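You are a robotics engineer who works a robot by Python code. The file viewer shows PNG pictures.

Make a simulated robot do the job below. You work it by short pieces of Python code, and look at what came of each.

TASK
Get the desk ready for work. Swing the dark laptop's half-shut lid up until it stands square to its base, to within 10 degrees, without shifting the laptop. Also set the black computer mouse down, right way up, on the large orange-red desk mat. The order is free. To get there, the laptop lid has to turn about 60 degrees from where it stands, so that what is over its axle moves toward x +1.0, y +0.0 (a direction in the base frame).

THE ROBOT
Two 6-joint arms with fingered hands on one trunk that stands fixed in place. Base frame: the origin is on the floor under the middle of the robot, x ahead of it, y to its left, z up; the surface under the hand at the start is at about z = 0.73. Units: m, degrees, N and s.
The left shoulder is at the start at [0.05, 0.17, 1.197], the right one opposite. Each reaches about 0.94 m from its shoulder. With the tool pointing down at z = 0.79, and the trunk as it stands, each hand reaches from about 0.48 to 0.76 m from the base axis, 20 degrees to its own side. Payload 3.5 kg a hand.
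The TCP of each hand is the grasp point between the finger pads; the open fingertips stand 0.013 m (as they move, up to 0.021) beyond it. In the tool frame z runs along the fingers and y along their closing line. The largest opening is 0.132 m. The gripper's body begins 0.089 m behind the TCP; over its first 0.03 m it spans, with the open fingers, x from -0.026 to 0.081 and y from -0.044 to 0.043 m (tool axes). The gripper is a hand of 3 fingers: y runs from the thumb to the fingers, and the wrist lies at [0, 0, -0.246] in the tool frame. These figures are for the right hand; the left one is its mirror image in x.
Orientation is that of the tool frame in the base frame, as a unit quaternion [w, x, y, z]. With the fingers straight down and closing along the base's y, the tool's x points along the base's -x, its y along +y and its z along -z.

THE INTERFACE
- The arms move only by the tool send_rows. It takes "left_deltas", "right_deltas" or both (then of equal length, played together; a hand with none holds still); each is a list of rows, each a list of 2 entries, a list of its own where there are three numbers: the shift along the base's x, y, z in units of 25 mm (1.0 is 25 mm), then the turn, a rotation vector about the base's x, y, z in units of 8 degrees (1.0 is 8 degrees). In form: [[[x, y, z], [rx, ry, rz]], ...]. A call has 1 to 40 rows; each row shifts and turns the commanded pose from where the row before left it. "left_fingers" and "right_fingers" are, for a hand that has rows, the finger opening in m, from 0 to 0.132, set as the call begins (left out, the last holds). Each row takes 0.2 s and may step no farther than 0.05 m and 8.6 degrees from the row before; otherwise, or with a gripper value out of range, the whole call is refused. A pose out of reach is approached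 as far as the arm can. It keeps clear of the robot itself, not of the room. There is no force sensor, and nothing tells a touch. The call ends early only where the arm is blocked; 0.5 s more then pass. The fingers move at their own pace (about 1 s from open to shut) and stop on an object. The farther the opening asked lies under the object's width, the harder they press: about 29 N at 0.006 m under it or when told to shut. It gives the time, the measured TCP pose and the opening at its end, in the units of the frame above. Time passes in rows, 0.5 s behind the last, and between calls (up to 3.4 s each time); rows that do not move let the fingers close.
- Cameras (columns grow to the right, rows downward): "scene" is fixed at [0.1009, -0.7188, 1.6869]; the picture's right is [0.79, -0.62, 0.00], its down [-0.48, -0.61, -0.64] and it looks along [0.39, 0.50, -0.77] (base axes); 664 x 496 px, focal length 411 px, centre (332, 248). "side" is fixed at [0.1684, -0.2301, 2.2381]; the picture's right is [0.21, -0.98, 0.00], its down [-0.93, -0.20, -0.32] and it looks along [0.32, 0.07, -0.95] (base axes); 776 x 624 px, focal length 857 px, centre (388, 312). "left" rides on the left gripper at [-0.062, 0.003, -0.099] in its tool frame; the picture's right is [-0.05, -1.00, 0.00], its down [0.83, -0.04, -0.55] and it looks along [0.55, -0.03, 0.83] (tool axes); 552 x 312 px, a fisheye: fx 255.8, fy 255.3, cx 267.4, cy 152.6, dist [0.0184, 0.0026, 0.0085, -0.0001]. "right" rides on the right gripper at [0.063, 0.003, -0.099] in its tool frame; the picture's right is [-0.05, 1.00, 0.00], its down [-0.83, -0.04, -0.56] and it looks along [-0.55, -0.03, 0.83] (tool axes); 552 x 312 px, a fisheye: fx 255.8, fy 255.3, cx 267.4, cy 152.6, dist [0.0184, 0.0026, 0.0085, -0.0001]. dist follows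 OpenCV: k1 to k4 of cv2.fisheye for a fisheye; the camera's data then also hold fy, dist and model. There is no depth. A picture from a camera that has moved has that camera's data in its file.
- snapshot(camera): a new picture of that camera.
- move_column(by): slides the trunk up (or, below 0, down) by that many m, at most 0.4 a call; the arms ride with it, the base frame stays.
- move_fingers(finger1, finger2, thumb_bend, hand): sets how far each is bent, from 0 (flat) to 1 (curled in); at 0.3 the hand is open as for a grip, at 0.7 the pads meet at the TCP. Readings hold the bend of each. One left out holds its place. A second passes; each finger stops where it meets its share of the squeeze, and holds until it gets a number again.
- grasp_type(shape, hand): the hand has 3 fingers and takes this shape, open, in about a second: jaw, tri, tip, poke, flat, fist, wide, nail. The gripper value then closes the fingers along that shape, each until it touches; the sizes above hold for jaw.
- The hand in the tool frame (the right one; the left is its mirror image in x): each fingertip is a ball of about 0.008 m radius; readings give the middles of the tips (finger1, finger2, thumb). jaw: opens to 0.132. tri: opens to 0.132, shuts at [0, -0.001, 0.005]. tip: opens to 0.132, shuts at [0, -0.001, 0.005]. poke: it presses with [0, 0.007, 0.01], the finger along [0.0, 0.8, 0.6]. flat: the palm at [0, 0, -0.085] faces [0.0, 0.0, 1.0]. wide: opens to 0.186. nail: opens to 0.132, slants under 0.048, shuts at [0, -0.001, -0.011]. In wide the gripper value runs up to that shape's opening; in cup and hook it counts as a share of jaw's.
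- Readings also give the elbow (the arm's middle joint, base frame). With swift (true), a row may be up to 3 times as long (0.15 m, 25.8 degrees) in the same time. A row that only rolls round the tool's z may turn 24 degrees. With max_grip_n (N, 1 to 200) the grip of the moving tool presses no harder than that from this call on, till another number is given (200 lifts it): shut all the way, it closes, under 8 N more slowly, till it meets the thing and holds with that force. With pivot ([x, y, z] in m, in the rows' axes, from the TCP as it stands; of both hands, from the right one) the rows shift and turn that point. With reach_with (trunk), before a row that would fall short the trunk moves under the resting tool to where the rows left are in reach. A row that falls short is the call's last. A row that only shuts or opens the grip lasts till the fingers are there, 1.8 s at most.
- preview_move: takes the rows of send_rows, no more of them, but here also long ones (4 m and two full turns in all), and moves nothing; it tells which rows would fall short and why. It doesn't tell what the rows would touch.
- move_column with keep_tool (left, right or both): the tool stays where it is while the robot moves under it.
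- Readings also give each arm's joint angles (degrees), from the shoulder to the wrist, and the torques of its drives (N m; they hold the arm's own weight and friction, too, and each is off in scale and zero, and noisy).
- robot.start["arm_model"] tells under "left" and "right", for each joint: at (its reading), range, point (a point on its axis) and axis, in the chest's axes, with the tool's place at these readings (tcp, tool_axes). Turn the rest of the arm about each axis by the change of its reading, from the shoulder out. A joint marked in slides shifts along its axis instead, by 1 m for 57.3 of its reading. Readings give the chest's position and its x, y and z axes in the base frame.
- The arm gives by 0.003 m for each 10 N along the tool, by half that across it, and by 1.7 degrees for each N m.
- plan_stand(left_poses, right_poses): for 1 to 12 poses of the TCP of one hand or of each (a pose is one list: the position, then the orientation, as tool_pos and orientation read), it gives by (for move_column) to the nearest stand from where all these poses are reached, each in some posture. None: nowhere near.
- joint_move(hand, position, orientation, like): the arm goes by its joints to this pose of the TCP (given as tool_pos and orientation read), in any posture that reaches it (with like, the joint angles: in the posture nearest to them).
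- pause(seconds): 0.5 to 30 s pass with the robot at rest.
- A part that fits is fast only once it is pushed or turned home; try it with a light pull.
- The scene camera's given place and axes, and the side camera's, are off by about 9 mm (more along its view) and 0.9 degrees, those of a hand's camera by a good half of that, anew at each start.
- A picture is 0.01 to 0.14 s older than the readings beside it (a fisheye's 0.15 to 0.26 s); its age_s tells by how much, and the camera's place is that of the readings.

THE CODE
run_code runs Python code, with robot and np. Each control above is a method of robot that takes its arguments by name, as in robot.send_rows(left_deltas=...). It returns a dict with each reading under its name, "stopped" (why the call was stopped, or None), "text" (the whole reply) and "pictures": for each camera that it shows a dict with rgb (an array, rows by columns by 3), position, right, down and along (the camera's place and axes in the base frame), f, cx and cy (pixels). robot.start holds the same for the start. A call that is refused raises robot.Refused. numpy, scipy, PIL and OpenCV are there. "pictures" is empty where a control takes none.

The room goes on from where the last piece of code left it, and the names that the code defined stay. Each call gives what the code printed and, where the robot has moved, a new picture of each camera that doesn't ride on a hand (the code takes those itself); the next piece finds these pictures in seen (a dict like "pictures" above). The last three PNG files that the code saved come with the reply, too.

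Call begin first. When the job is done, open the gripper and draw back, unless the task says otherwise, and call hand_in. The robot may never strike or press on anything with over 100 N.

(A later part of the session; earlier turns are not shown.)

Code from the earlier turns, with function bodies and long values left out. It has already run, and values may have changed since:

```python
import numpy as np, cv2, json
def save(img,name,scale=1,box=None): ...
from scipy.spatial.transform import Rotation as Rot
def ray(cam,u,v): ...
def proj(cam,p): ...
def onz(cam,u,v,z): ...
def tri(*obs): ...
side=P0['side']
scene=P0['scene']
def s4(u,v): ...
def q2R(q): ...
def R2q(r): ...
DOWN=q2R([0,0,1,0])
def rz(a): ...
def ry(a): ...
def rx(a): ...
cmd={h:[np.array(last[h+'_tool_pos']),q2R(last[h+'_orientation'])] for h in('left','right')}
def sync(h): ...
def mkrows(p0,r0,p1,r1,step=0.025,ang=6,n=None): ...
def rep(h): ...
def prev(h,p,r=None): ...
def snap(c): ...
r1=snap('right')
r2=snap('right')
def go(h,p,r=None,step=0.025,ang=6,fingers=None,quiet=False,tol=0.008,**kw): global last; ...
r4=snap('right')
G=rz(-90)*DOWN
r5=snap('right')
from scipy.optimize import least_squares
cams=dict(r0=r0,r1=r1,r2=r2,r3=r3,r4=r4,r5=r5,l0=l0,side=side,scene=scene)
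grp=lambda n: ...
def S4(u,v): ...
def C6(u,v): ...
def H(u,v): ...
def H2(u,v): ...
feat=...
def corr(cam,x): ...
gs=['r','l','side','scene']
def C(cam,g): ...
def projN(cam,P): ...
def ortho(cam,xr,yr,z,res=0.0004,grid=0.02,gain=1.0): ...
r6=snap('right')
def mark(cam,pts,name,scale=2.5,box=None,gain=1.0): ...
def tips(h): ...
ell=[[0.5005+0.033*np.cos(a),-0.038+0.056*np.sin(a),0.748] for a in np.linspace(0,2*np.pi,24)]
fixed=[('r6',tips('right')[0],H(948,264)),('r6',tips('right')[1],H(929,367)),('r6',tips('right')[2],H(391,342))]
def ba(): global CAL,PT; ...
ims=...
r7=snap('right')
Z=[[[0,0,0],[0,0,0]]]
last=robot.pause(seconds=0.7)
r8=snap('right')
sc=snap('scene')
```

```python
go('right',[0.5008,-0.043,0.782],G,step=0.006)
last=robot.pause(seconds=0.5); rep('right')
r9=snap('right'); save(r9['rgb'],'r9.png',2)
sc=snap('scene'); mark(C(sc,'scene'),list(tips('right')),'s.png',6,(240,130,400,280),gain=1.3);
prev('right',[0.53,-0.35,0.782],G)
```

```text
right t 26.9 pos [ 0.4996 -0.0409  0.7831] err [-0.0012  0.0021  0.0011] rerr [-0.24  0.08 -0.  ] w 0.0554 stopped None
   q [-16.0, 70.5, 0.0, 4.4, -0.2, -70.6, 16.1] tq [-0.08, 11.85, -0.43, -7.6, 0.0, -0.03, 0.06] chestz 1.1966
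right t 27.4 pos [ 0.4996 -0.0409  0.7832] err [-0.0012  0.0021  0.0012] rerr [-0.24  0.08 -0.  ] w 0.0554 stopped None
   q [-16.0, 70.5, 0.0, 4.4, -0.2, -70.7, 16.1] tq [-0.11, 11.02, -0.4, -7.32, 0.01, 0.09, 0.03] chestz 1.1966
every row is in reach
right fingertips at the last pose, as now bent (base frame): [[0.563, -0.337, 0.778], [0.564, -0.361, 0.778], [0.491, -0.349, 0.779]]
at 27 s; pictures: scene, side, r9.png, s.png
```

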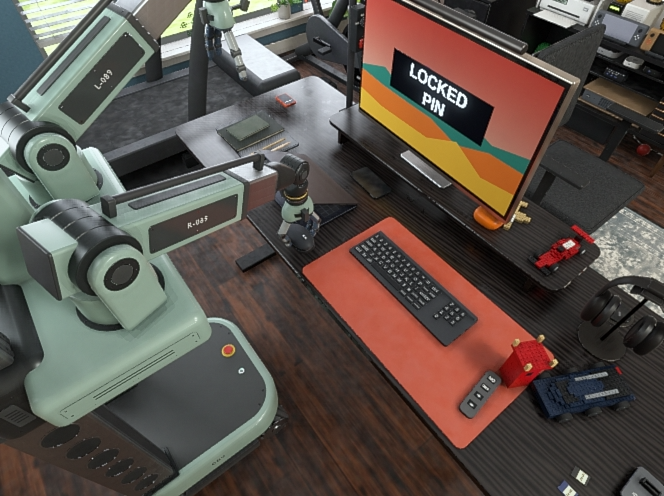

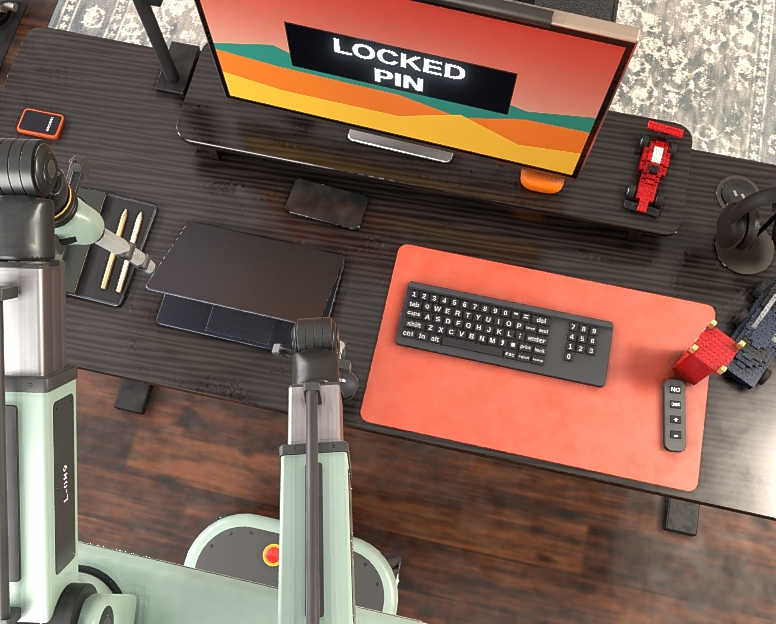

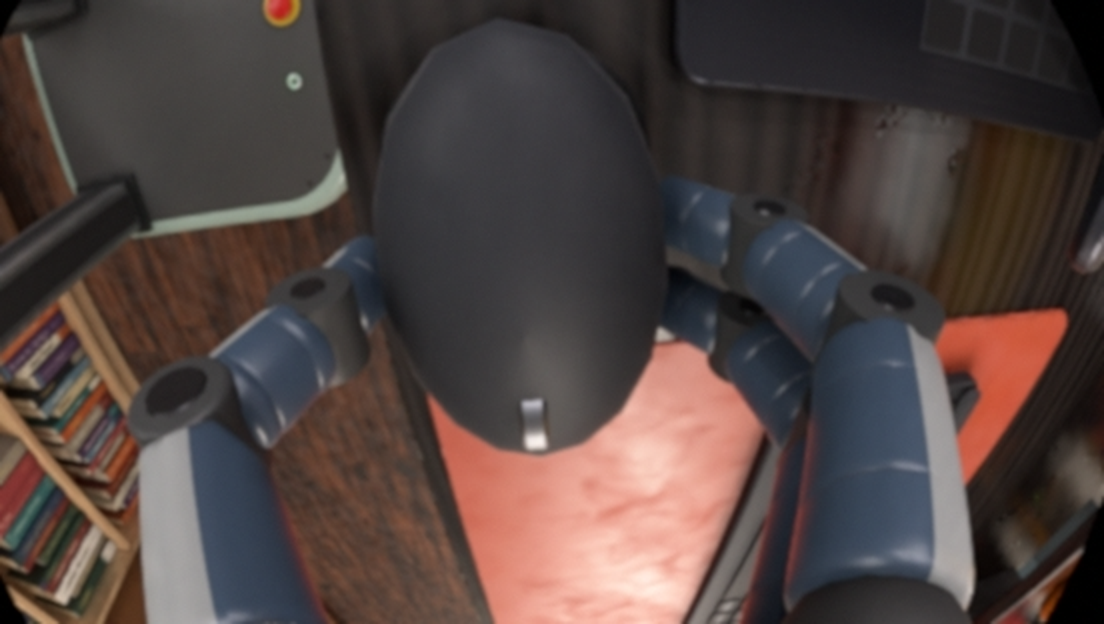

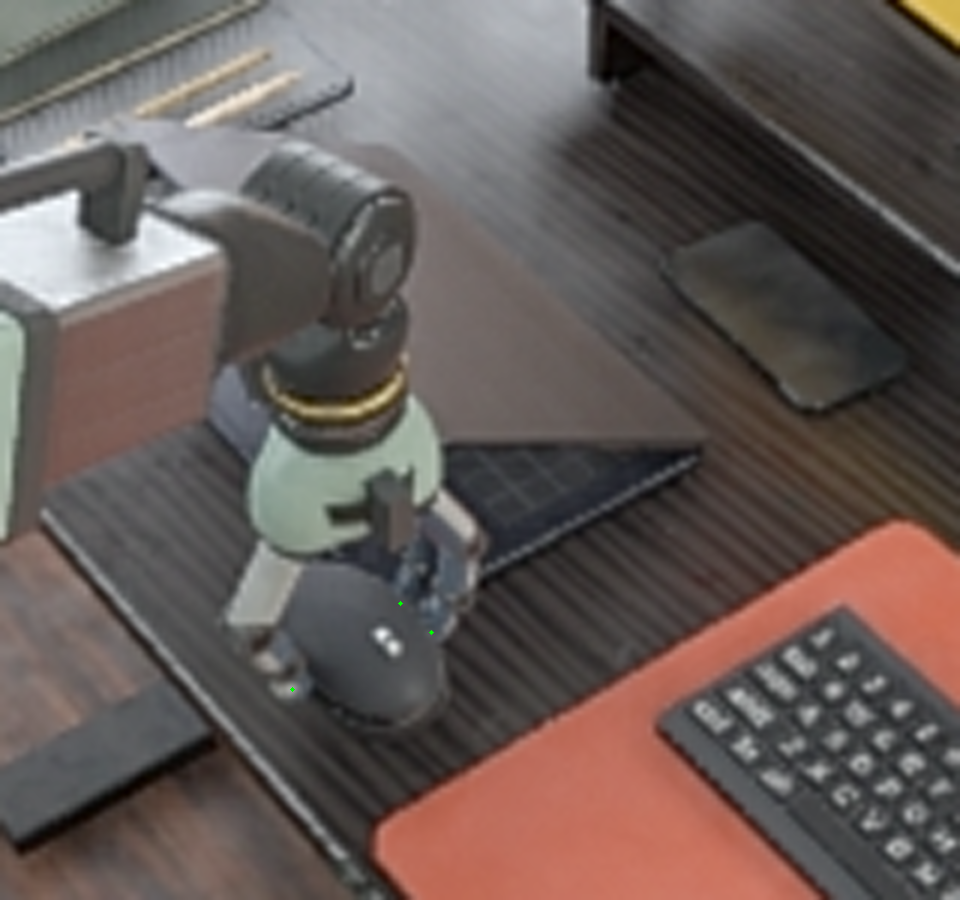

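```python
go('right',[0.51,-0.12,0.785],G,step=0.012,quiet=True)
go('right',[0.531,-0.35,0.782],G,step=0.016)
go('right',[0.531,-0.35,0.759],G,step=0.005)
ref=snap('right')
def patch_shift(a,b,box):
    A=cv2.cvtColor(np.asarray(a['rgb']),cv2.COLOR_RGB2GRAY).astype(np.float32); B=cv2.cvtColor(np.asarray(b['rgb']),cv2.COLOR_RGB2GRAY).astype(np.float32)
    x0,y0,x1,y1=box; m=8
    r=cv2.matchTemplate(B[max(y0-m,0):y1+m,x0-m:x1+m],A[y0:y1,x0:x1],cv2.TM_CCOEFF_NORMED)
    j,i=np.unravel_index(r.argmax(),r.shape)
    def sub(a,b,c): return 0.5*(a-c)/(a-2*b+c)
    try: return round(i-m+sub(*r[j,i-1:i+2]),2),round(j-min(m,y0)+sub(*r[j-1:j+2,i]),2),round(float(r.max()),2)
    except Exception: return i-m,j-m,r.max()
for z in (0.756,0.754,0.7525,0.751):
    go('right',[0.531,-0.35,z],G,step=0.002)
    s=snap('right'); print('  wheel shift',patch_shift(ref,s,(255,192,280,222)))
save(s['rgb'],'r9.png',2)
```

```text
right t 32.8 pos [ 0.5291 -0.3493  0.7841] err [-0.0019  0.0007  0.0021] rerr [-0.08  0.08 -0.  ] w 0.0554 stopped None
   q [20.4, 72.1, 0.0, 6.8, -0.2, -72.1, -20.3] tq [0.13, 12.67, -0.27, -6.47, -0.09, 0.12, 0.08] chestz 1.1966
right t 34.2 pos [ 0.5307 -0.3488  0.7598] err [-0.0003  0.0012  0.0008] rerr [-0.24  0.08 -0.  ] w 0.0554 stopped None
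   q [20.2, 69.7, 0.0, 7.3, -0.2, -69.7, -20.1] tq [-0.35, 11.97, -0.3, -7.54, 0.02, 0.14, 0.08] chestz 1.1966
right t 35.1 pos [ 0.5316 -0.3485  0.7559] err [ 0.0006  0.0015 -0.0001] rerr [-0.24  0.08 -0.  ] w 0.0554 stopped None
   q [20.3, 69.4, 0.0, 7.3, -0.2, -69.4, -20.2] tq [-0.3, 11.9, -0.45, -7.61, -0.02, 0.16, 0.09] chestz 1.1966
  wheel shift (np.float64(-0.02), np.float64(0.0), 1.0)
right t 35.8 pos [ 0.5296 -0.3474  0.7542] err [-0.0014  0.0026  0.0002] rerr [-0.24  0.08 -0.  ] w 0.0554 stopped None
   q [20.2, 69.2, 0.0, 7.3, -0.2, -69.2, -20.1] tq [0.23, 12.04, -0.3, -7.83, -0.01, 0.1, 0.01] chestz 1.1966
  wheel shift (np.float64(-0.02), np.float64(0.27), 0.99)
right t 36.2 pos [ 0.5297 -0.349   0.7548] err [-0.0013  0.001   0.0023] rerr [-0.24  0.08 -0.  ] w 0.0554 stopped None
   q [20.2, 69.1, 0.0, 7.4, -0.2, -69.1, -20.1] tq [-0.2, 12.0, -0.38, -7.73, 0.0, 0.13, 0.06] chestz 1.1966
  wheel shift (np.float64(-0.04), np.float64(0.11), 1.0)
right t 36.8 pos [ 0.5314 -0.3492  0.7532] err [0.0004 0.0008 0.0022] rerr [-0.24 -0.08 -0.  ] w 0.0554 stopped None
   q [20.3, 69.0, 0.0, 7.4, -0.2, -68.9, -20.2] tq [0.18, 10.96, -0.36, -7.53, 0.01, 0.14, 0.03] chestz 1.1966
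  wheel shift (np.float64(-0.23), np.float64(0.11), 1.0)
at 37 s; pictures: scene, side, r9.png
```

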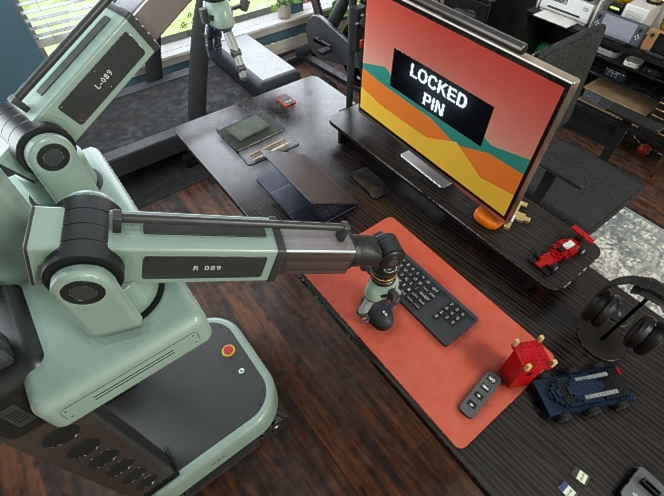

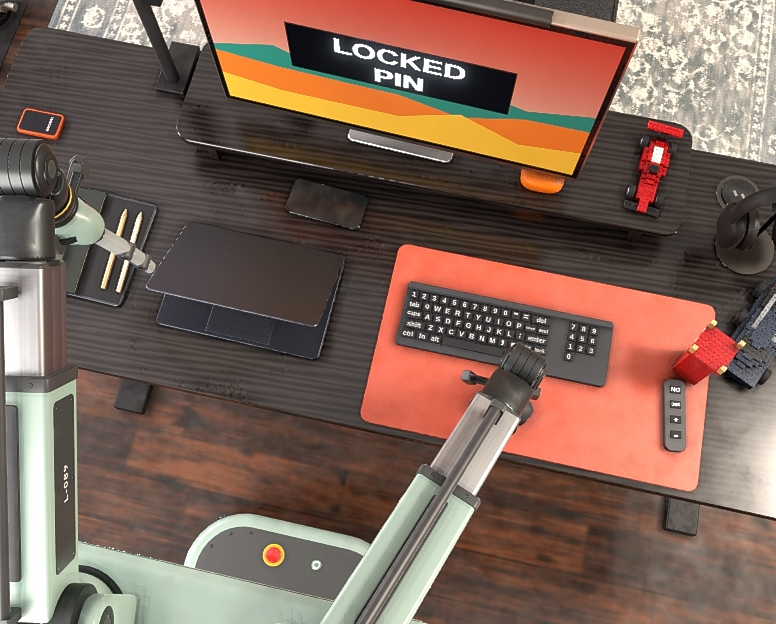

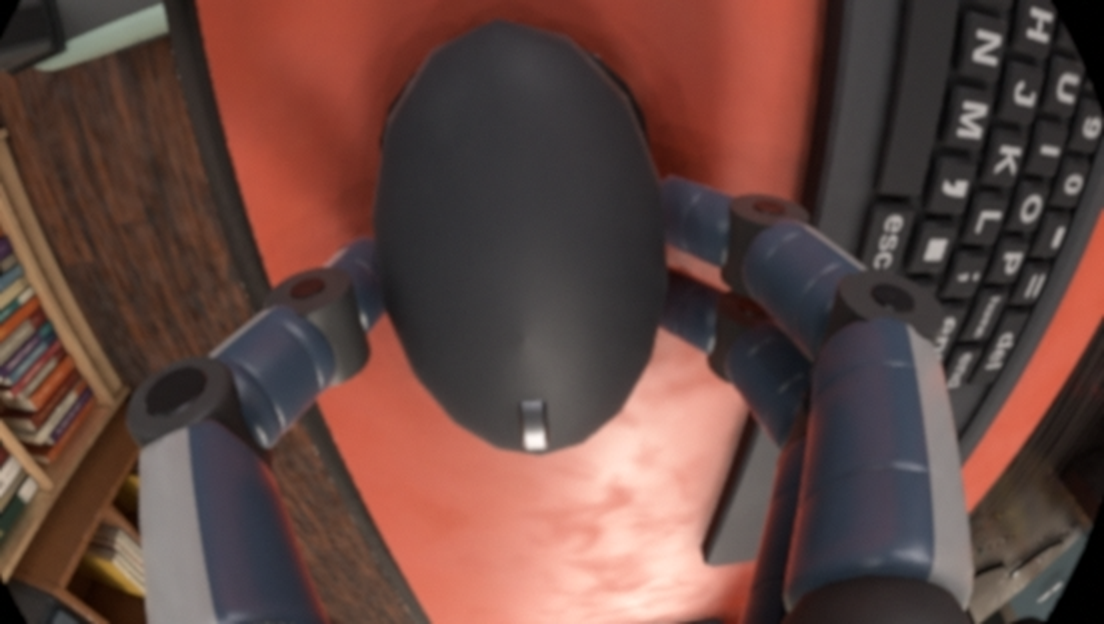

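```python
go('right',[0.531,-0.35,0.750],G,step=0.002)
last=robot.send_rows(right_deltas=Z*5,right_fingers=0.09); rep('right')
s=snap('right'); save(s['rgb'],'r9.png',2)
go('right',[0.530,-0.35,0.80],G,step=0.008)
go('right',[0.52,-0.30,0.92],G,step=0.025)
s=snap('right'); save(s['rgb'],'r10.png',2)
```

```text
right t 37.2 pos [ 0.5314 -0.3492  0.753 ] err [0.0004 0.0008 0.003 ] rerr [-0.24 -0.08 -0.  ] w 0.0554 stopped None
   q [20.3, 69.0, 0.0, 7.4, -0.2, -68.9, -20.2] tq [0.02, 10.05, -0.35, -6.27, -0.01, 0.11, 0.04] chestz 1.1966
right t 39.2 pos [ 0.5306 -0.3482  0.7507] err [-0.0004  0.0018  0.0007] rerr [-0.24  0.08 -0.  ] w 0.0889 stopped None
   q [20.3, 68.8, 0.0, 7.4, -0.2, -68.8, -20.2] tq [0.1, 11.83, -0.24, -7.32, 0.03, 0.04, 0.05] chestz 1.1966
right t 41.1 pos [ 0.5304 -0.3464  0.8006] err [0.0004 0.0036 0.0006] rerr [-0.24  0.08 -0.  ] w 0.0889 stopped None
   q [20.1, 73.8, 0.0, 6.5, -0.2, -73.8, -20.1] tq [-0.01, 12.25, -0.24, -5.64, 0.0, -0.06, 0.03] chestz 1.1966
right t 42.7 pos [ 0.5185 -0.2994  0.9195] err [-0.0015  0.0006 -0.0005] rerr [-0.32 -0.   -0.  ] w 0.0889 stopped None
   q [15.4, 86.5, 0.0, 3.8, -0.3, -86.5, -15.3] tq [-0.29, 11.65, -0.35, -0.75, 0.07, -0.04, 0.1] chestz 1.1966
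at 43 s; pictures: scene, side, r9.png, r10.png
```

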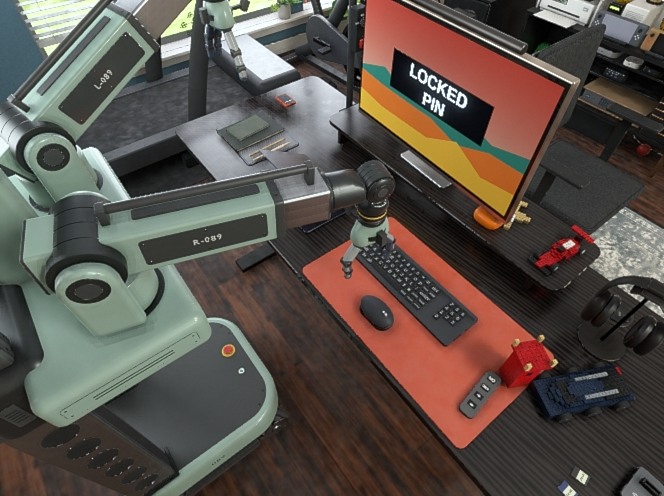

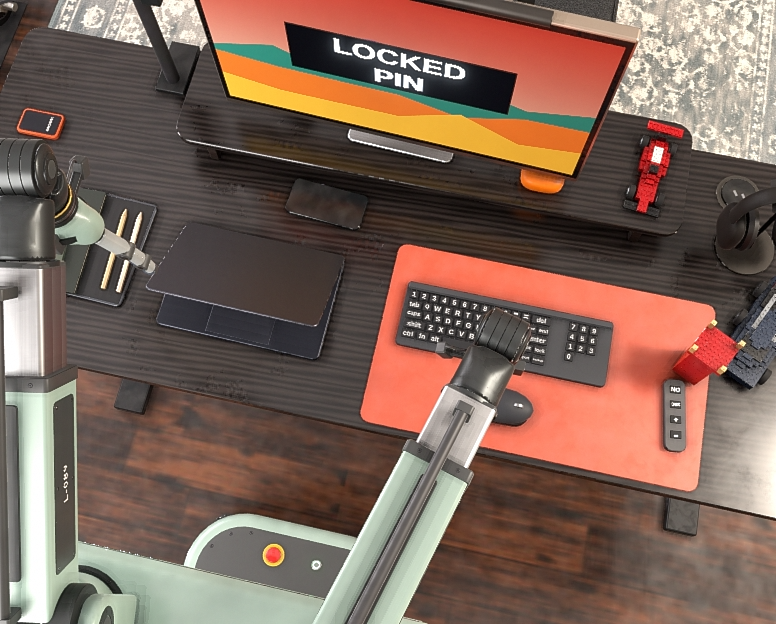

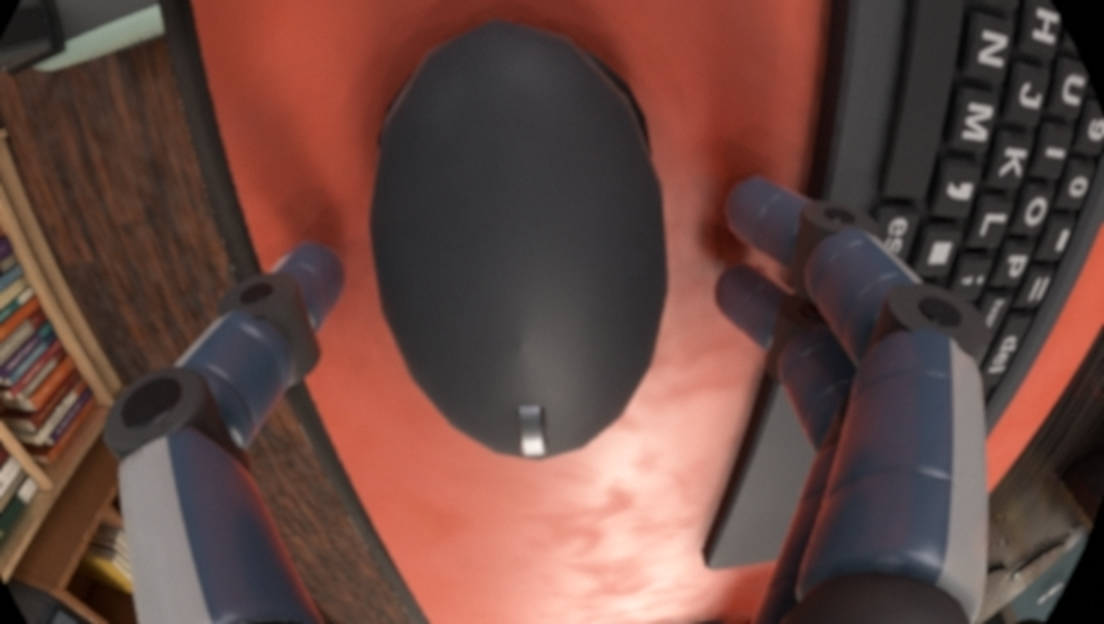

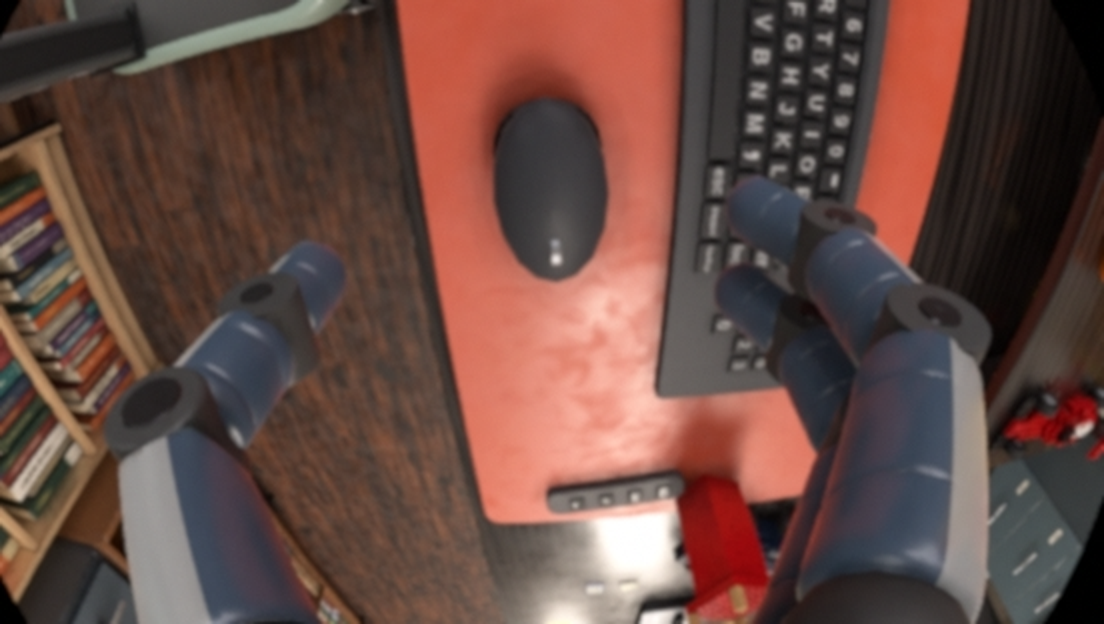

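```python
AM=robot.start['arm_model']
def fk(h,q,cz=None):
    m=AM[h]; p=np.array(m['tcp']); Rm=np.array(m['tool_axes']).T
    for i in range(6,-1,-1):
        d=np.radians(q[i]-m['at'][i]); ax=np.array(m['axis'][i])
        if np.linalg.norm(ax)<.5: continue
        if m['slides'][i]: p=p+ax*d
        else:
            r=Rot.from_rotvec(ax*d); c=np.array(m['point'][i]); p=c+r.apply(p-c); Rm=r.as_matrix()@Rm
    return p+np.array([0,0,cz or last['chest position'][2]]),Rot.from_matrix(Rm)
def ik(h,p,r,q0):
    idx=[0,1,3,4,5,6]
    def f(x):
        q=np.zeros(7); q[idx]=x; pp,rr=fk(h,q); return np.r_[(pp-p)*5,(rr*r.inv()).as_rotvec()]
    s=least_squares(f,np.array(q0,float)[idx]); q=np.zeros(7); q[idx]=s.x; return q
print(fk('right',last['right_joint angles'])[0],last['right_tool_pos'])
HINGE=np.array([0.752,0,0.745])
def Rlid(phi): return ry(-(90-phi))*G      # tool z = (cos phi,0,-sin phi), thumb underneath
print(Rlid(40).as_matrix())
def lidpose(th,phi,rho=0.188,d=0.010,y=0.135,tip=(0,-0.039,0.004)):
    t=np.radians(th)
    c=HINGE+rho*np.array([-np.cos(t),0,np.sin(t)])-d*np.array([np.sin(t),0,np.cos(t)])+[0,y,0]
    r=Rlid(phi); return c-r.apply(tip),r
q=last['right_joint angles']
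for th,phi,rho,d in((30,60,.30,0.),(30,35,.26,.025),(30,35,.188,.025),(45,45,.188,.01),(60,55,.188,.01),(75,62,.188,.01),(90,68,.188,.01),(90,68,.25,.025)):
    p,r=lidpose(th,phi,rho,d); q=ik('right',p,r,q); print(th,phi,p,q.round(1))
def Rhold(az,tilt): return rz(az)*ry(-tilt)*rz(180)*DOWN
print(Rhold(-40,43).as_matrix())
for az in(-40,-25,-10):
  for q0 in([25,60,0,5,0,-60,-100],[25,60,0,5,90,40,0]):
    for p in([0.565,0.27,0.753],[0.50,0.32,0.83]):
        print(az,p,ik('left',np.array(p),Rhold(az,43),q0).round(1))
```

```text
[ 0.5176 -0.3002  0.9214] [0.5185, -0.2994, 0.9195]
[[-0.      0.6428  0.766 ]
 [ 1.      0.      0.    ]
 [-0.      0.766  -0.6428]]
30 60 [0.524 0.135 0.918] [-41.   81.9   0.    2.8 -22.2 -60.3  48.4]
30 35 [0.5334 0.135  0.8876] [-47.3  67.9   0.    1.6 -61.8 -43.1  85.6]
30 35 [0.5958 0.135  0.8516] [-41.6  66.    0.    4.8 -63.1 -37.5  84.4]
45 45 [0.6367 0.135  0.9013] [-36.5  76.6   0.    6.2 -37.1 -44.2  56. ]
60 55 [0.679  0.135  0.9285] [-32.   83.3   0.    9.1 -21.9 -54.7  40.2]
75 62 [0.7262 0.135  0.9458] [-28.5  86.9   0.   12.6 -14.6 -62.7  32.5]
90 68 [0.7767 0.135  0.9513] [-25.7  88.6   0.   16.3 -10.  -68.9  27.7]
90 68 [0.7617 0.135  1.0133] [-26.2  93.7   0.   15.6  -9.9 -74.   27.3]
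[[ 0.5602 -0.6428  0.5224]
 [-0.4701 -0.766  -0.4384]
 [ 0.682  -0.     -0.7314]]
-40 [0.565, 0.27, 0.753] [  28.3   59.     0.     5.3   51.9  -53.6 -188.6]
-40 [0.5, 0.32, 0.83] [  38.7   65.6    0.     1.9   47.6  -64.9 -189.7]
-40 [0.565, 0.27, 0.753] [ 28.3  59.    0.    5.3 231.9  53.6  -8.6]
-40 [0.5, 0.32, 0.83] [ 38.7  65.6   0.    1.9 227.6  65.   -9.7]
-25 [0.565, 0.27, 0.753] [  25.2   56.6    0.     3.5   54.7  -40.  -178.6]
-25 [0.5, 0.32, 0.83] [  36.6   63.2    0.    -0.3   49.8  -51.7 -179.7]
-25 [0.565, 0.27, 0.753] [ 25.2  56.6   0.    3.5 234.7  40.    1.4]
-25 [0.5, 0.32, 0.83] [ 36.6  63.2   0.   -0.3 229.8  51.8   0.3]
-10 [0.565, 0.27, 0.753] [  20.3   54.7    0.     2.1   53.3  -25.4 -163.6]
-10 [0.5, 0.32, 0.83] [  32.2   60.9    0.    -2.    49.3  -37.2 -166.4]
-10 [0.565, 0.27, 0.753] [ 20.3  54.7   0.    2.1 233.3  25.4  16.4]
-10 [0.5, 0.32, 0.83] [ 32.2  60.9   0.   -2.  229.3  37.2  13.6]
at 43 s; pictures: none, as the robot has not moved
```

```python
RH=Rhold(-40,50)
last=robot.send_rows(left_deltas=Z*3,left_fingers=0.0,max_grip_n=15); rep('left'); print(last['left_fingertips'])
pL=np.array([0.53,0.36,1.06])
qL=ik('left',pL,RH,[28,60,0,5,-128,54,-9]); print(qL.round(1))
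for p in([0.50,0.335,0.80],[0.57,0.275,0.76]): print(ik('left',np.array(p),RH,qL).round(1))
last=robot.joint_move(hand='left',position=pL.tolist(),orientation=R2q(RH),like=qL.round(1).tolist())
cmd['left']=[pL,RH]; rep('left')
l1=snap('left'); save(l1['rgb'],'l1.png',2.5)
```

```text
left t 48.8 pos [0.5128 0.2557 1.1693] err [ 0.0001 -0.0001  0.0003] rerr [0. 0. 0.] w 0.0226 stopped None
   q [10.5, 115.1, 0.0, 5.7, -0.1, -115.0, 79.5] tq [-0.23, 10.89, -0.35, 10.85, 0.0, -0.04, 0.0] chestz 1.1966
[[-0.0122, 0.005, 0.0054], [0.0123, 0.0041, 0.0059], [-0.0003, -0.0376, 0.0038]]
[  42.8   92.6    0.     2.2 -130.4   86.2    6.6]
[  43.1   60.3    0.     3.6 -124.    66.6  -19.9]
[  31.1   57.5    0.     5.7 -119.4   56.3  -16.4]
Traceback (most recent call last):
  File "code15", line 7, in <module>
    last=robot.joint_move(hand='left',position=pL.tolist(),orientation=R2q(RH),like=qL.round(1).tolist())
Refused: it found no way there; nothing moved
at 49 s; pictures: scene, side
```

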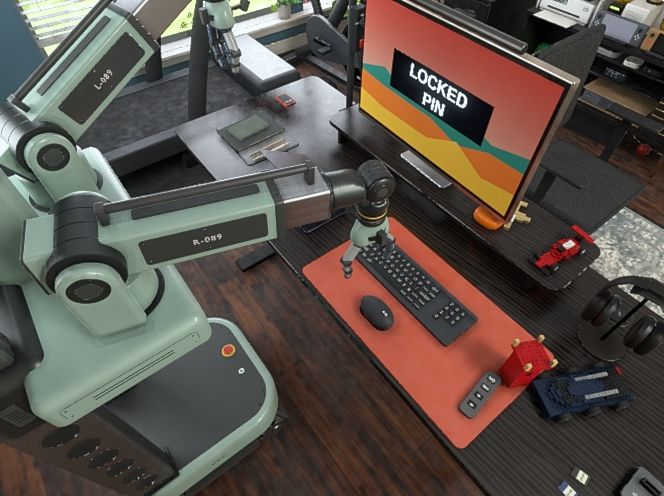

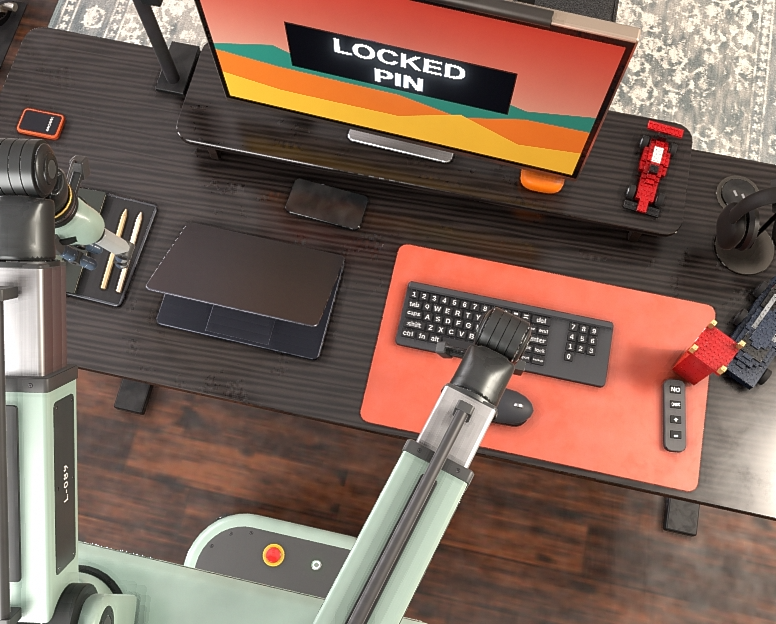

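```python
qa=np.array([22,92,0,1.5,0,-25,0.]); pa,ra=fk('left',qa); print(pa)
qb=np.array([27,92,0,1.5,-125,30,0.]); pb,rb=fk('left',qb); print(pb)
q=last['left_joint angles']; p0,r0_=cmd['left']
for s in np.linspace(0,1,6):
    q=ik('left',p0+s*(pa-p0),Rot.from_rotvec(s*(ra*r0_.inv()).as_rotvec())*r0_,q); print(q.round(1))
prev('left',pa,ra)
```

```text
[0.6735 0.4219 1.1168]
[0.685  0.3805 1.1498]
[  10.4  114.8    0.     5.7   -0.1 -114.8   79.5]
[   9.   113.4    0.     4.8   -9.5 -102.5   66. ]
[  9.2 110.5   0.    3.4 -15.6 -86.9  54. ]
[ 11.4 105.8   0.    2.  -18.3 -68.2  42.1]
[ 15.8  99.4   0.    1.1 -16.1 -46.6  27.6]
[ 22.   92.    0.    1.5   0.  -25.   -0. ]
every row is in reach
left fingertips at the last pose, as now bent (base frame): [[0.684, 0.413, 1.119], [0.675, 0.435, 1.119], [0.671, 0.421, 1.098]]
at 50 s; pictures: scene, side
```

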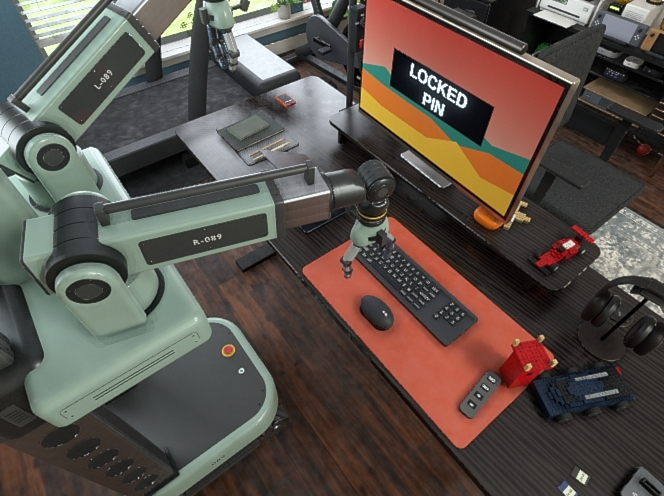

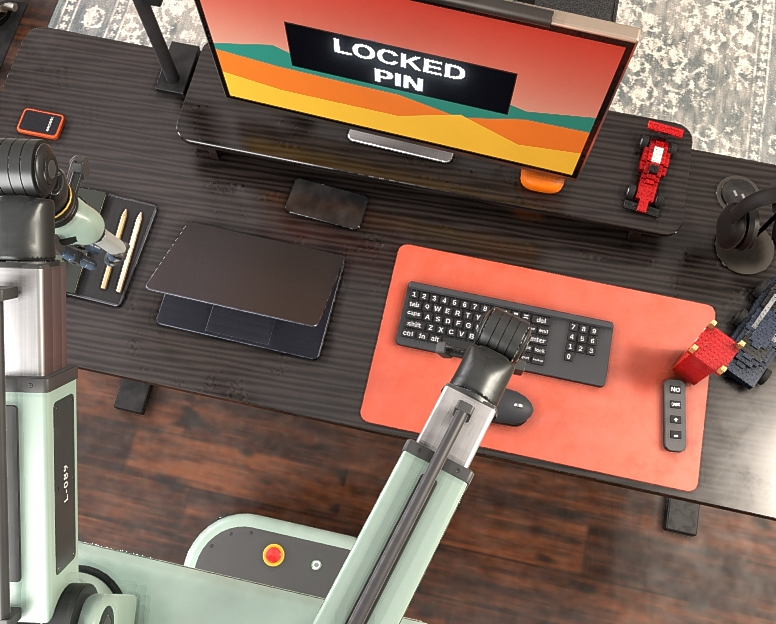

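```python
go('left',pa,ra,ang=7)
last=robot.joint_move(hand='left',position=pb.tolist(),orientation=R2q(rb),like=qb.round(1).tolist())
cmd['left']=[pb,rb]; rep('left'); print(last['left_fingertips'])
l1=snap('left'); save(l1['rgb'],'l1.png',2)
```

```text
left t 53.3 pos [0.6739 0.423  1.1172] err [0.0004 0.0011 0.0004] rerr [-0.11  0.02  0.02] w 0.0001 stopped None
   q [22.1, 92.3, 0.0, 1.5, 0.3, -25.3, -0.3] tq [0.31, 10.62, -0.4, 0.98, 0.06, 0.93, -0.06] chestz 1.1966
left t 57.1 pos [0.6855 0.3805 1.15  ] err [0.0005 0.     0.0002] rerr [ 0.1  -0.04  0.12] w 0.0001 stopped None
   q [27.0, 92.2, 0.0, 1.5, -125.2, 30.0, 0.1] tq [-0.38, 11.33, -0.41, 1.51, 0.34, -0.49, -0.01] chestz 1.1966
[[-0.0119, 0.0017, 0.0046], [0.012, 0.0018, 0.0038], [-0.0004, -0.0041, 0.0022]]
at 57 s; pictures: scene, side, l1.png
```

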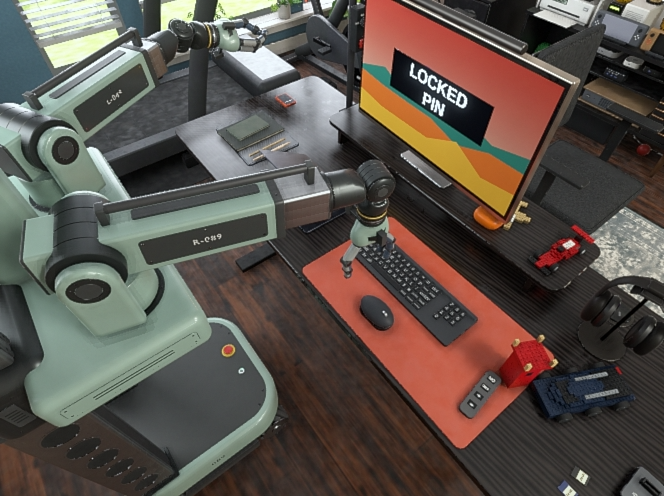

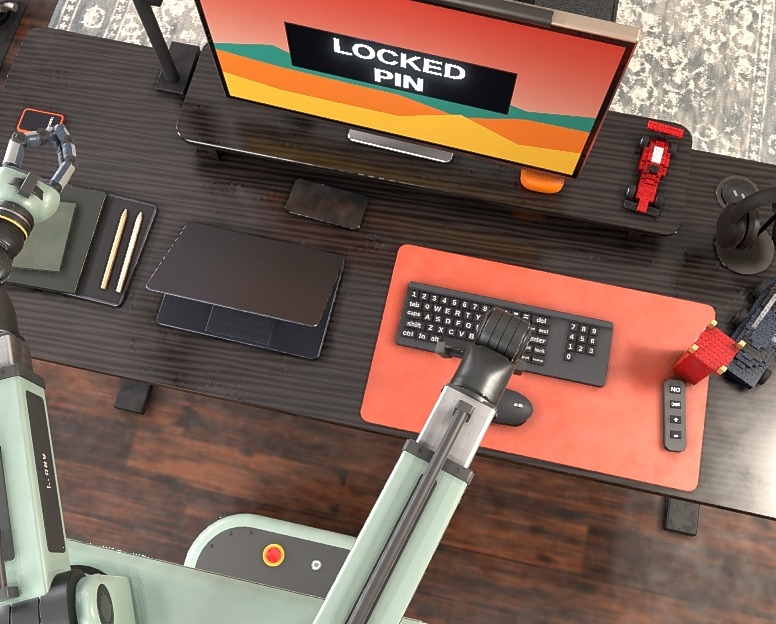

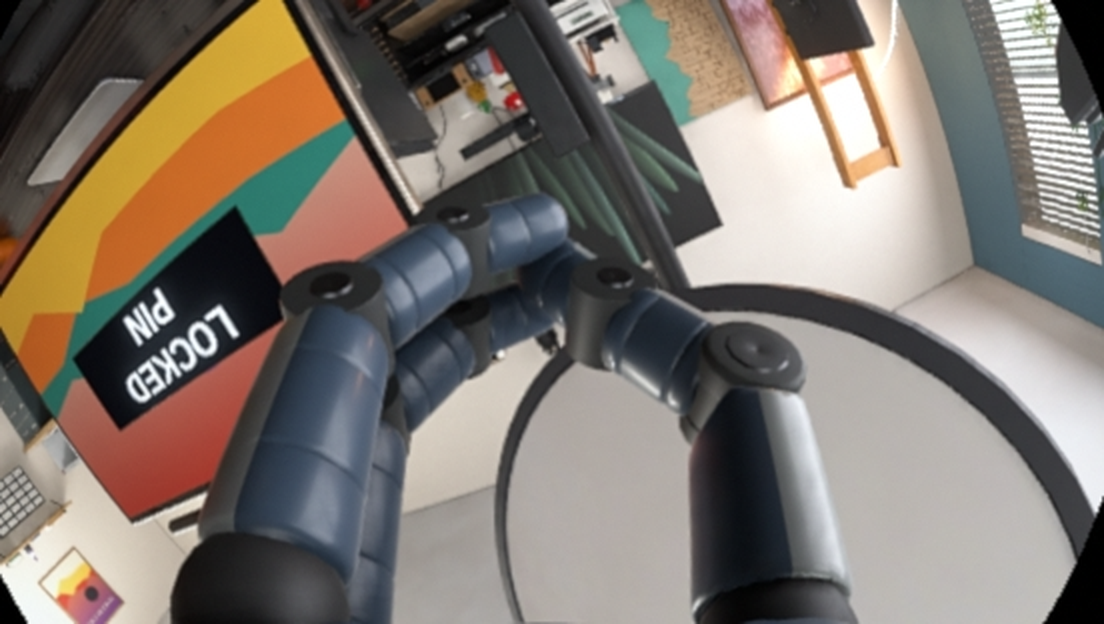

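```python
lc=C(l1,'l')
for uv in((690,290),(497,510),(1090,530),(790,580)): print(ray(lc,*H2(*uv)))
print(onz(C(side,'side'),172,78,0.75))
p1=np.array([0.53,0.34,0.98])
q=last['left_joint angles']; p0,r0_=cmd['left']
for s in np.linspace(0,1,6):
    q=ik('left',p0+s*(p1-p0),Rot.from_rotvec(s*(RH*r0_.inv()).as_rotvec())*r0_,q); print(q.round(1))
go('left',p1,RH)
last=robot.pause(seconds=0.5)
l2=snap('left'); save(l2['rgb'],'l2.png',2.5)
go('left',[0.51,0.325,0.83],RH,step=0.02)
last=robot.pause(seconds=0.5); rep('left')
l3=snap('left'); save(l3['rgb'],'l3.png',2.5); tl3=tips('left')
```

```text
(array([0.5755, 0.4102, 1.1256]), array([0.9288, 0.0489, 0.3674]))
(array([0.5755, 0.4102, 1.1256]), array([ 0.7196, -0.4419,  0.5355]))
(array([0.5755, 0.4102, 1.1256]), array([0.3638, 0.4886, 0.793 ]))
(array([0.5755, 0.4102, 1.1256]), array([0.5732, 0.0159, 0.8193]))
[1.0482 0.4217 0.75  ]
[  27.    92.     0.     1.5 -125.    30.    -0. ]
[  30.4   91.     0.     0.9 -125.3   40.8    0.9]
[  33.6   89.6    0.     0.6 -125.6   51.1    1.2]
[  36.6   87.7    0.     0.7 -126.4   60.9    1.1]
[  39.    85.3    0.     1.1 -127.6   70.     0.7]
[  41.    82.4    0.     1.6 -129.4   78.2   -0. ]
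left t 59.7 pos [0.5304 0.3402 0.9799] err [ 0.0004  0.0002 -0.0001] rerr [-0.28 -0.03 -0.12] w 0.0001 stopped None
   q [41.0, 82.5, 0.0, 1.7, -129.2, 78.4, -0.1] tq [0.26, 10.32, -0.38, -3.28, 0.67, 0.03, -0.02] chestz 1.1966
left t 62.3 pos [0.5095 0.3231 0.8317] err [-0.0005 -0.0019  0.0017] rerr [-0.28 -0.03 -0.12] w 0.0001 stopped None
   q [41.4, 63.7, 0.0, 2.7, -124.5, 67.4, -16.0] tq [-0.49, 9.13, -0.5, -10.71, 0.55, 0.03, -0.09] chestz 1.1966
left t 62.8 pos [0.5093 0.3229 0.8315] err [-0.0007 -0.0021  0.0015] rerr [-0.28 -0.03 -0.12] w 0.0001 stopped None
   q [41.3, 63.7, 0.0, 2.7, -124.6, 67.3, -16.0] tq [-0.24, 9.88, -0.47, -10.74, 0.61, 0.17, -0.07] chestz 1.1966
at 63 s; pictures: scene, side, l2.png, l3.png
```

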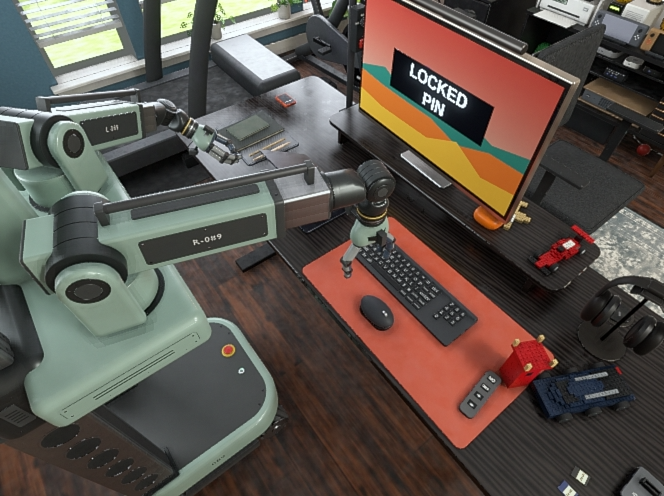

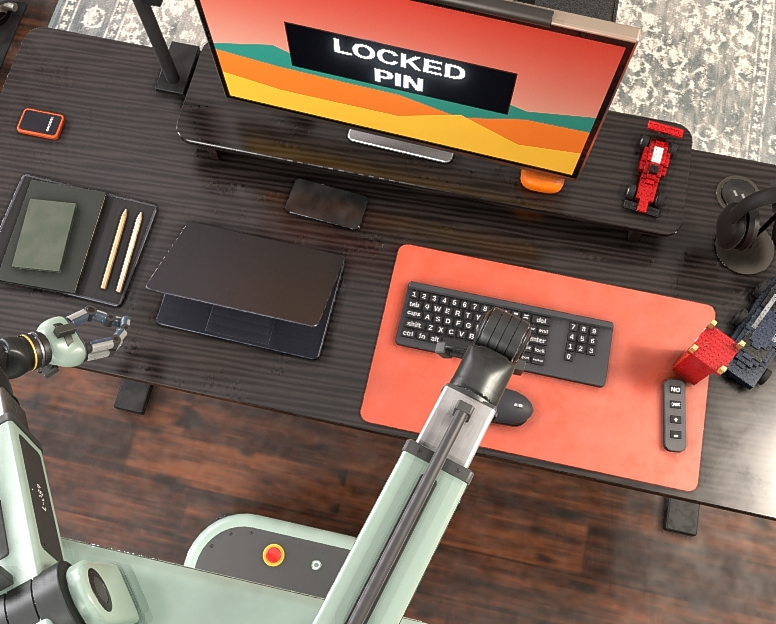

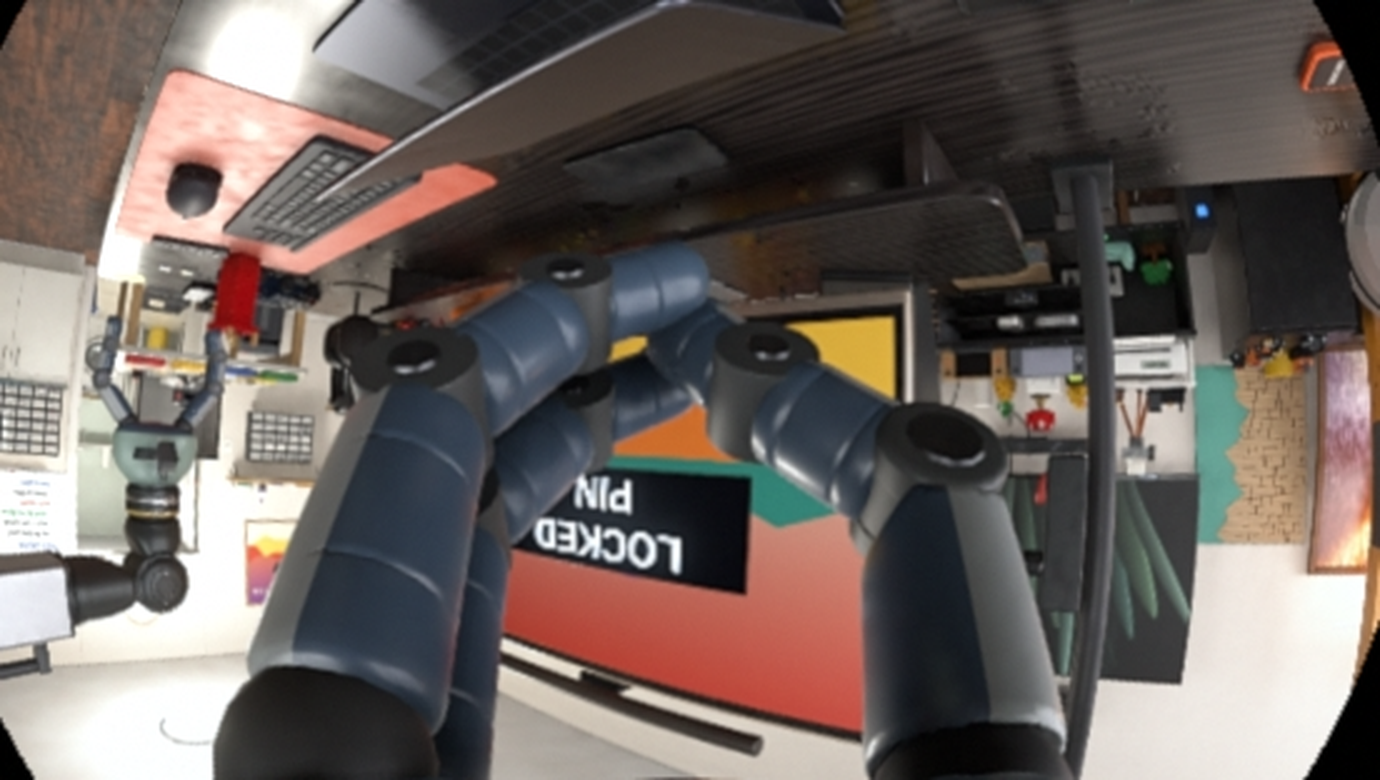

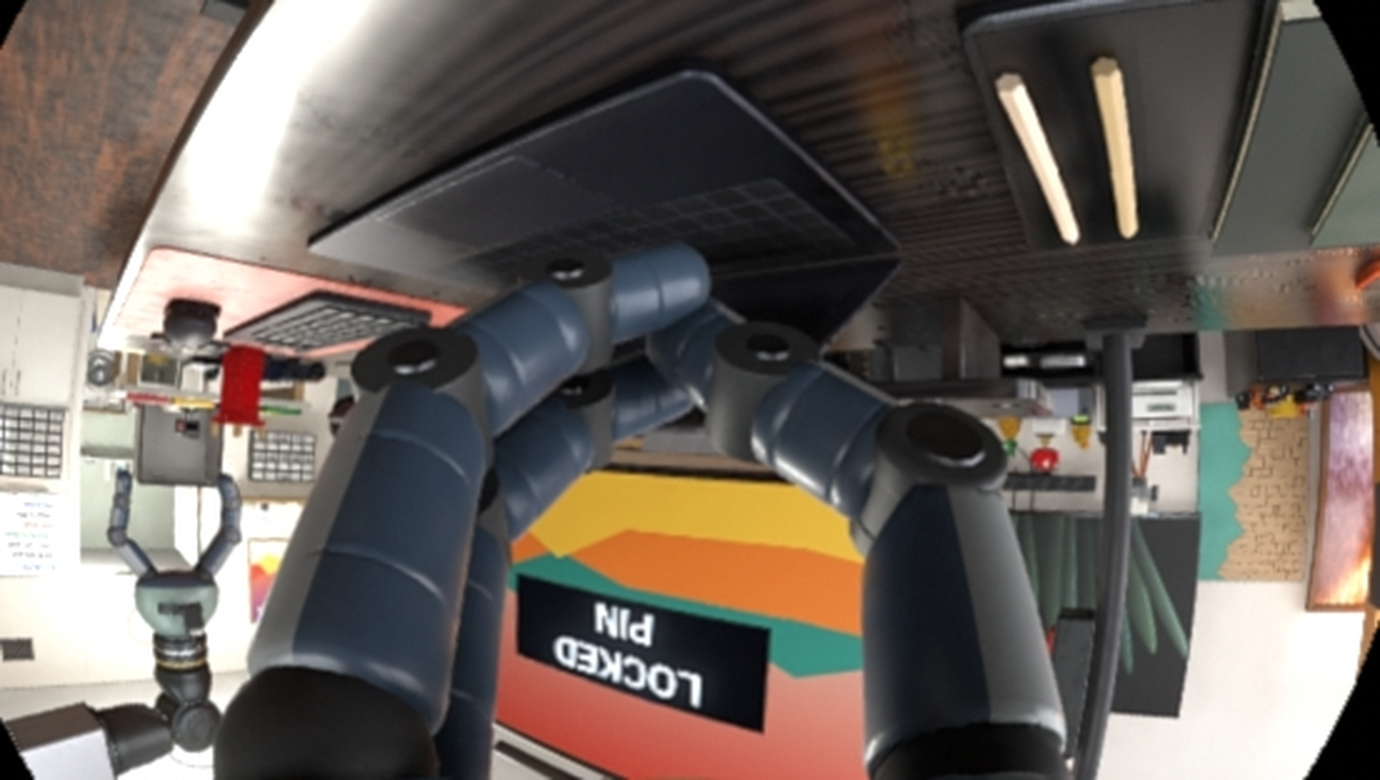

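```python
cams['l2']=l2; cams['l3']=l3
for n,uv in dict(baseFL=(692,72),baseFR=(312,243),matFL=(152,250),kbFR=(224,336)).items(): feat[n]['l3']=H(*uv)
for n,uv in dict(baseFR=(316,47),lidFR=(322,199),matFL=(172,73),matBL=(493,180),kbFR=(224,233)).items(): feat[n]['l2']=H(*uv)
fixed.append(('l3',tl3[0],H(678,277)))
ba()
print('hingeL',tri((C(l3,'l'),*H(897,257)),(C(l2,'l'),*H(843,28))))
for uv in((897,250),(780,180),(520,157),(378,217)): print(uv,onz(C(l3,'l'),*H(*uv),0.741))
def laptop_pts(th,hx=0.752,hz=0.745,Ln=0.207,yl=0.300,yr=-0.009):
    t=np.radians(th); pts=[]
    for y,dx in((yl,0.001),(yr,-0.001)):
        for s in np.linspace(0,1,12):
            pts.append([0.544+dx+s*0.212,y,0.741]); pts.append([hx+dx-s*Ln*np.cos(t),y,hz+s*Ln*np.sin(t)])
    for s in np.linspace(0,1,12):
        y=yr+s*(yl-yr); dx=-0.001+0.002*s
        pts.append([0.544+dx,y,0.741]); pts.append([hx+dx-Ln*np.cos(t),y,hz+Ln*np.sin(t)])
    return pts
mark(C(l3,'l'),laptop_pts(29.7),'l3.png',4,(100,0,400,170),gain=1.8)
mark(C(r2,'r'),laptop_pts(29.7),'r2.png',4,(100,100,300,312),gain=1.8)
mark(C(scene,'scene'),laptop_pts(29.7),'s.png',8,(240,130,400,250),gain=1.5);
```

```text
r [-0.001   0.0039  0.0033] [-0.434   0.6705  0.1935]
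l [-0.0035  0.0043 -0.004 ] [-0.0617  0.4119  0.1067]
side [-0.005   0.0009  0.001 ] [-0.2339 -0.3018 -0.427 ]
scene [-0.0037  0.0024  0.0106] [-0.0026 -0.301  -0.7336]
wheel [ 0.5006 -0.0649  0.773 ] {'r1': 1.2, 'r2': 0.3, 'r3': 0.9, 'r4': 0.3, 'r5': 1.1, 'l0': 1.1, 'side': 0.4, 'scene': 0.2, 'r6': 1.5}
estop [0.2061 0.0485 0.2641] {'r2': 0.6, 'r3': 0.1, 'r5': 0.6, 'l0': 1.0, 'side': 0.2, 'scene': 0.2, 'r6': 0.5}
green [ 0.2065 -0.049   0.2654] {'r2': 0.5, 'r3': 0.1, 'r5': 0.1, 'l0': 0.9, 'scene': 0.3, 'r6': 1.0}
ctrl [ 0.6245 -0.1569  0.7486] {'r0': 0.8, 'r1': 1.2, 'r2': 0.7, 'r3': 0.9, 'r4': 1.0, 'r5': 0.0, 'side': 1.0, 'scene': 0.5}
one [ 0.7018 -0.152   0.748 ] {'r1': 0.8, 'r2': 0.5, 'r3': 0.7, 'r4': 0.5, 'r0': 0.4, 'side': 0.5, 'scene': 0.2}
lidFR [ 0.5742 -0.0058  0.8464] {'r0': 0.7, 'r1': 2.2, 'r2': 2.2, 'r3': 0.8, 'r4': 1.0, 'r5': 2.0, 'side': 0.2, 'scene': 0.6, 'r6': 0.7, 'l2': 2.0}
lidFL [0.5775 0.2977 0.8466] {'r0': 1.5, 'r1': 1.0, 'r2': 0.8, 'r3': 1.6, 'r4': 0.6, 'side': 0.4}
baseFR [ 0.5463 -0.0044  0.7367] {'r0': 0.8, 'r1': 1.5, 'r2': 0.9, 'r3': 0.3, 'r4': 0.4, 'r5': 1.9, 'side': 0.4, 'scene': 0.5, 'r6': 4.6, 'l3': 1.9, 'l2': 0.6}
baseFL [0.547  0.2956 0.7393] {'r1': 0.6, 'r2': 0.3, 'r3': 0.7, 'r4': 0.4, 'side': 1.1, 'scene': 0.5, 'l3': 0.2}
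matFL [ 0.4578 -0.109   0.7352] {'r2': 0.2, 'r3': 0.4, 'r4': 0.9, 'r5': 2.0, 'l0': 0.4, 'side': 1.4, 'scene': 0.9, 'r6': 0.5, 'l3': 1.8, 'l2': 1.6}
matBL [ 0.7963 -0.107   0.733 ] {'r0': 1.1, 'r1': 0.9, 'r2': 1.0, 'r3': 0.1, 'r4': 1.2, 'r5': 1.3, 'side': 0.9, 'scene': 0.5, 'r6': 0.9, 'l2': 1.7}
matFR [ 0.4602 -0.7     0.7316] {'r0': 0.9, 'r5': 1.0, 'l0': 1.3, 'side': 1.4, 'scene': 0.2}
kbFR [ 0.6076 -0.5201  0.7367] {'r0': 0.2, 'r1': 1.1, 'r4': 0.2, 'r5': 0.8, 'side': 0.3, 'scene': 0.1, 'l3': 0.3, 'l2': 2.0}
lidBR [ 0.7443 -0.008   0.7493] {'r4': 2.0, 'r5': 1.0, 'side': 0.5, 'scene': 0.5}
[array([ 1.2, -2.4]), array([0.1, 0.6]), array([1.6, 1.5]), array([-1.6, -0.1])]
hingeL (array([0.7518, 0.291 , 0.7403]), [0.0002, 0.0002])
(897, 250) [0.7376 0.2958 0.741 ]
(780, 180) [0.6285 0.2813 0.741 ]
(520, 157) [0.553  0.2078 0.741 ]
(378, 217) [0.5477 0.0956 0.741 ]
at 63 s; pictures: l3.png, r2.png, s.png
```

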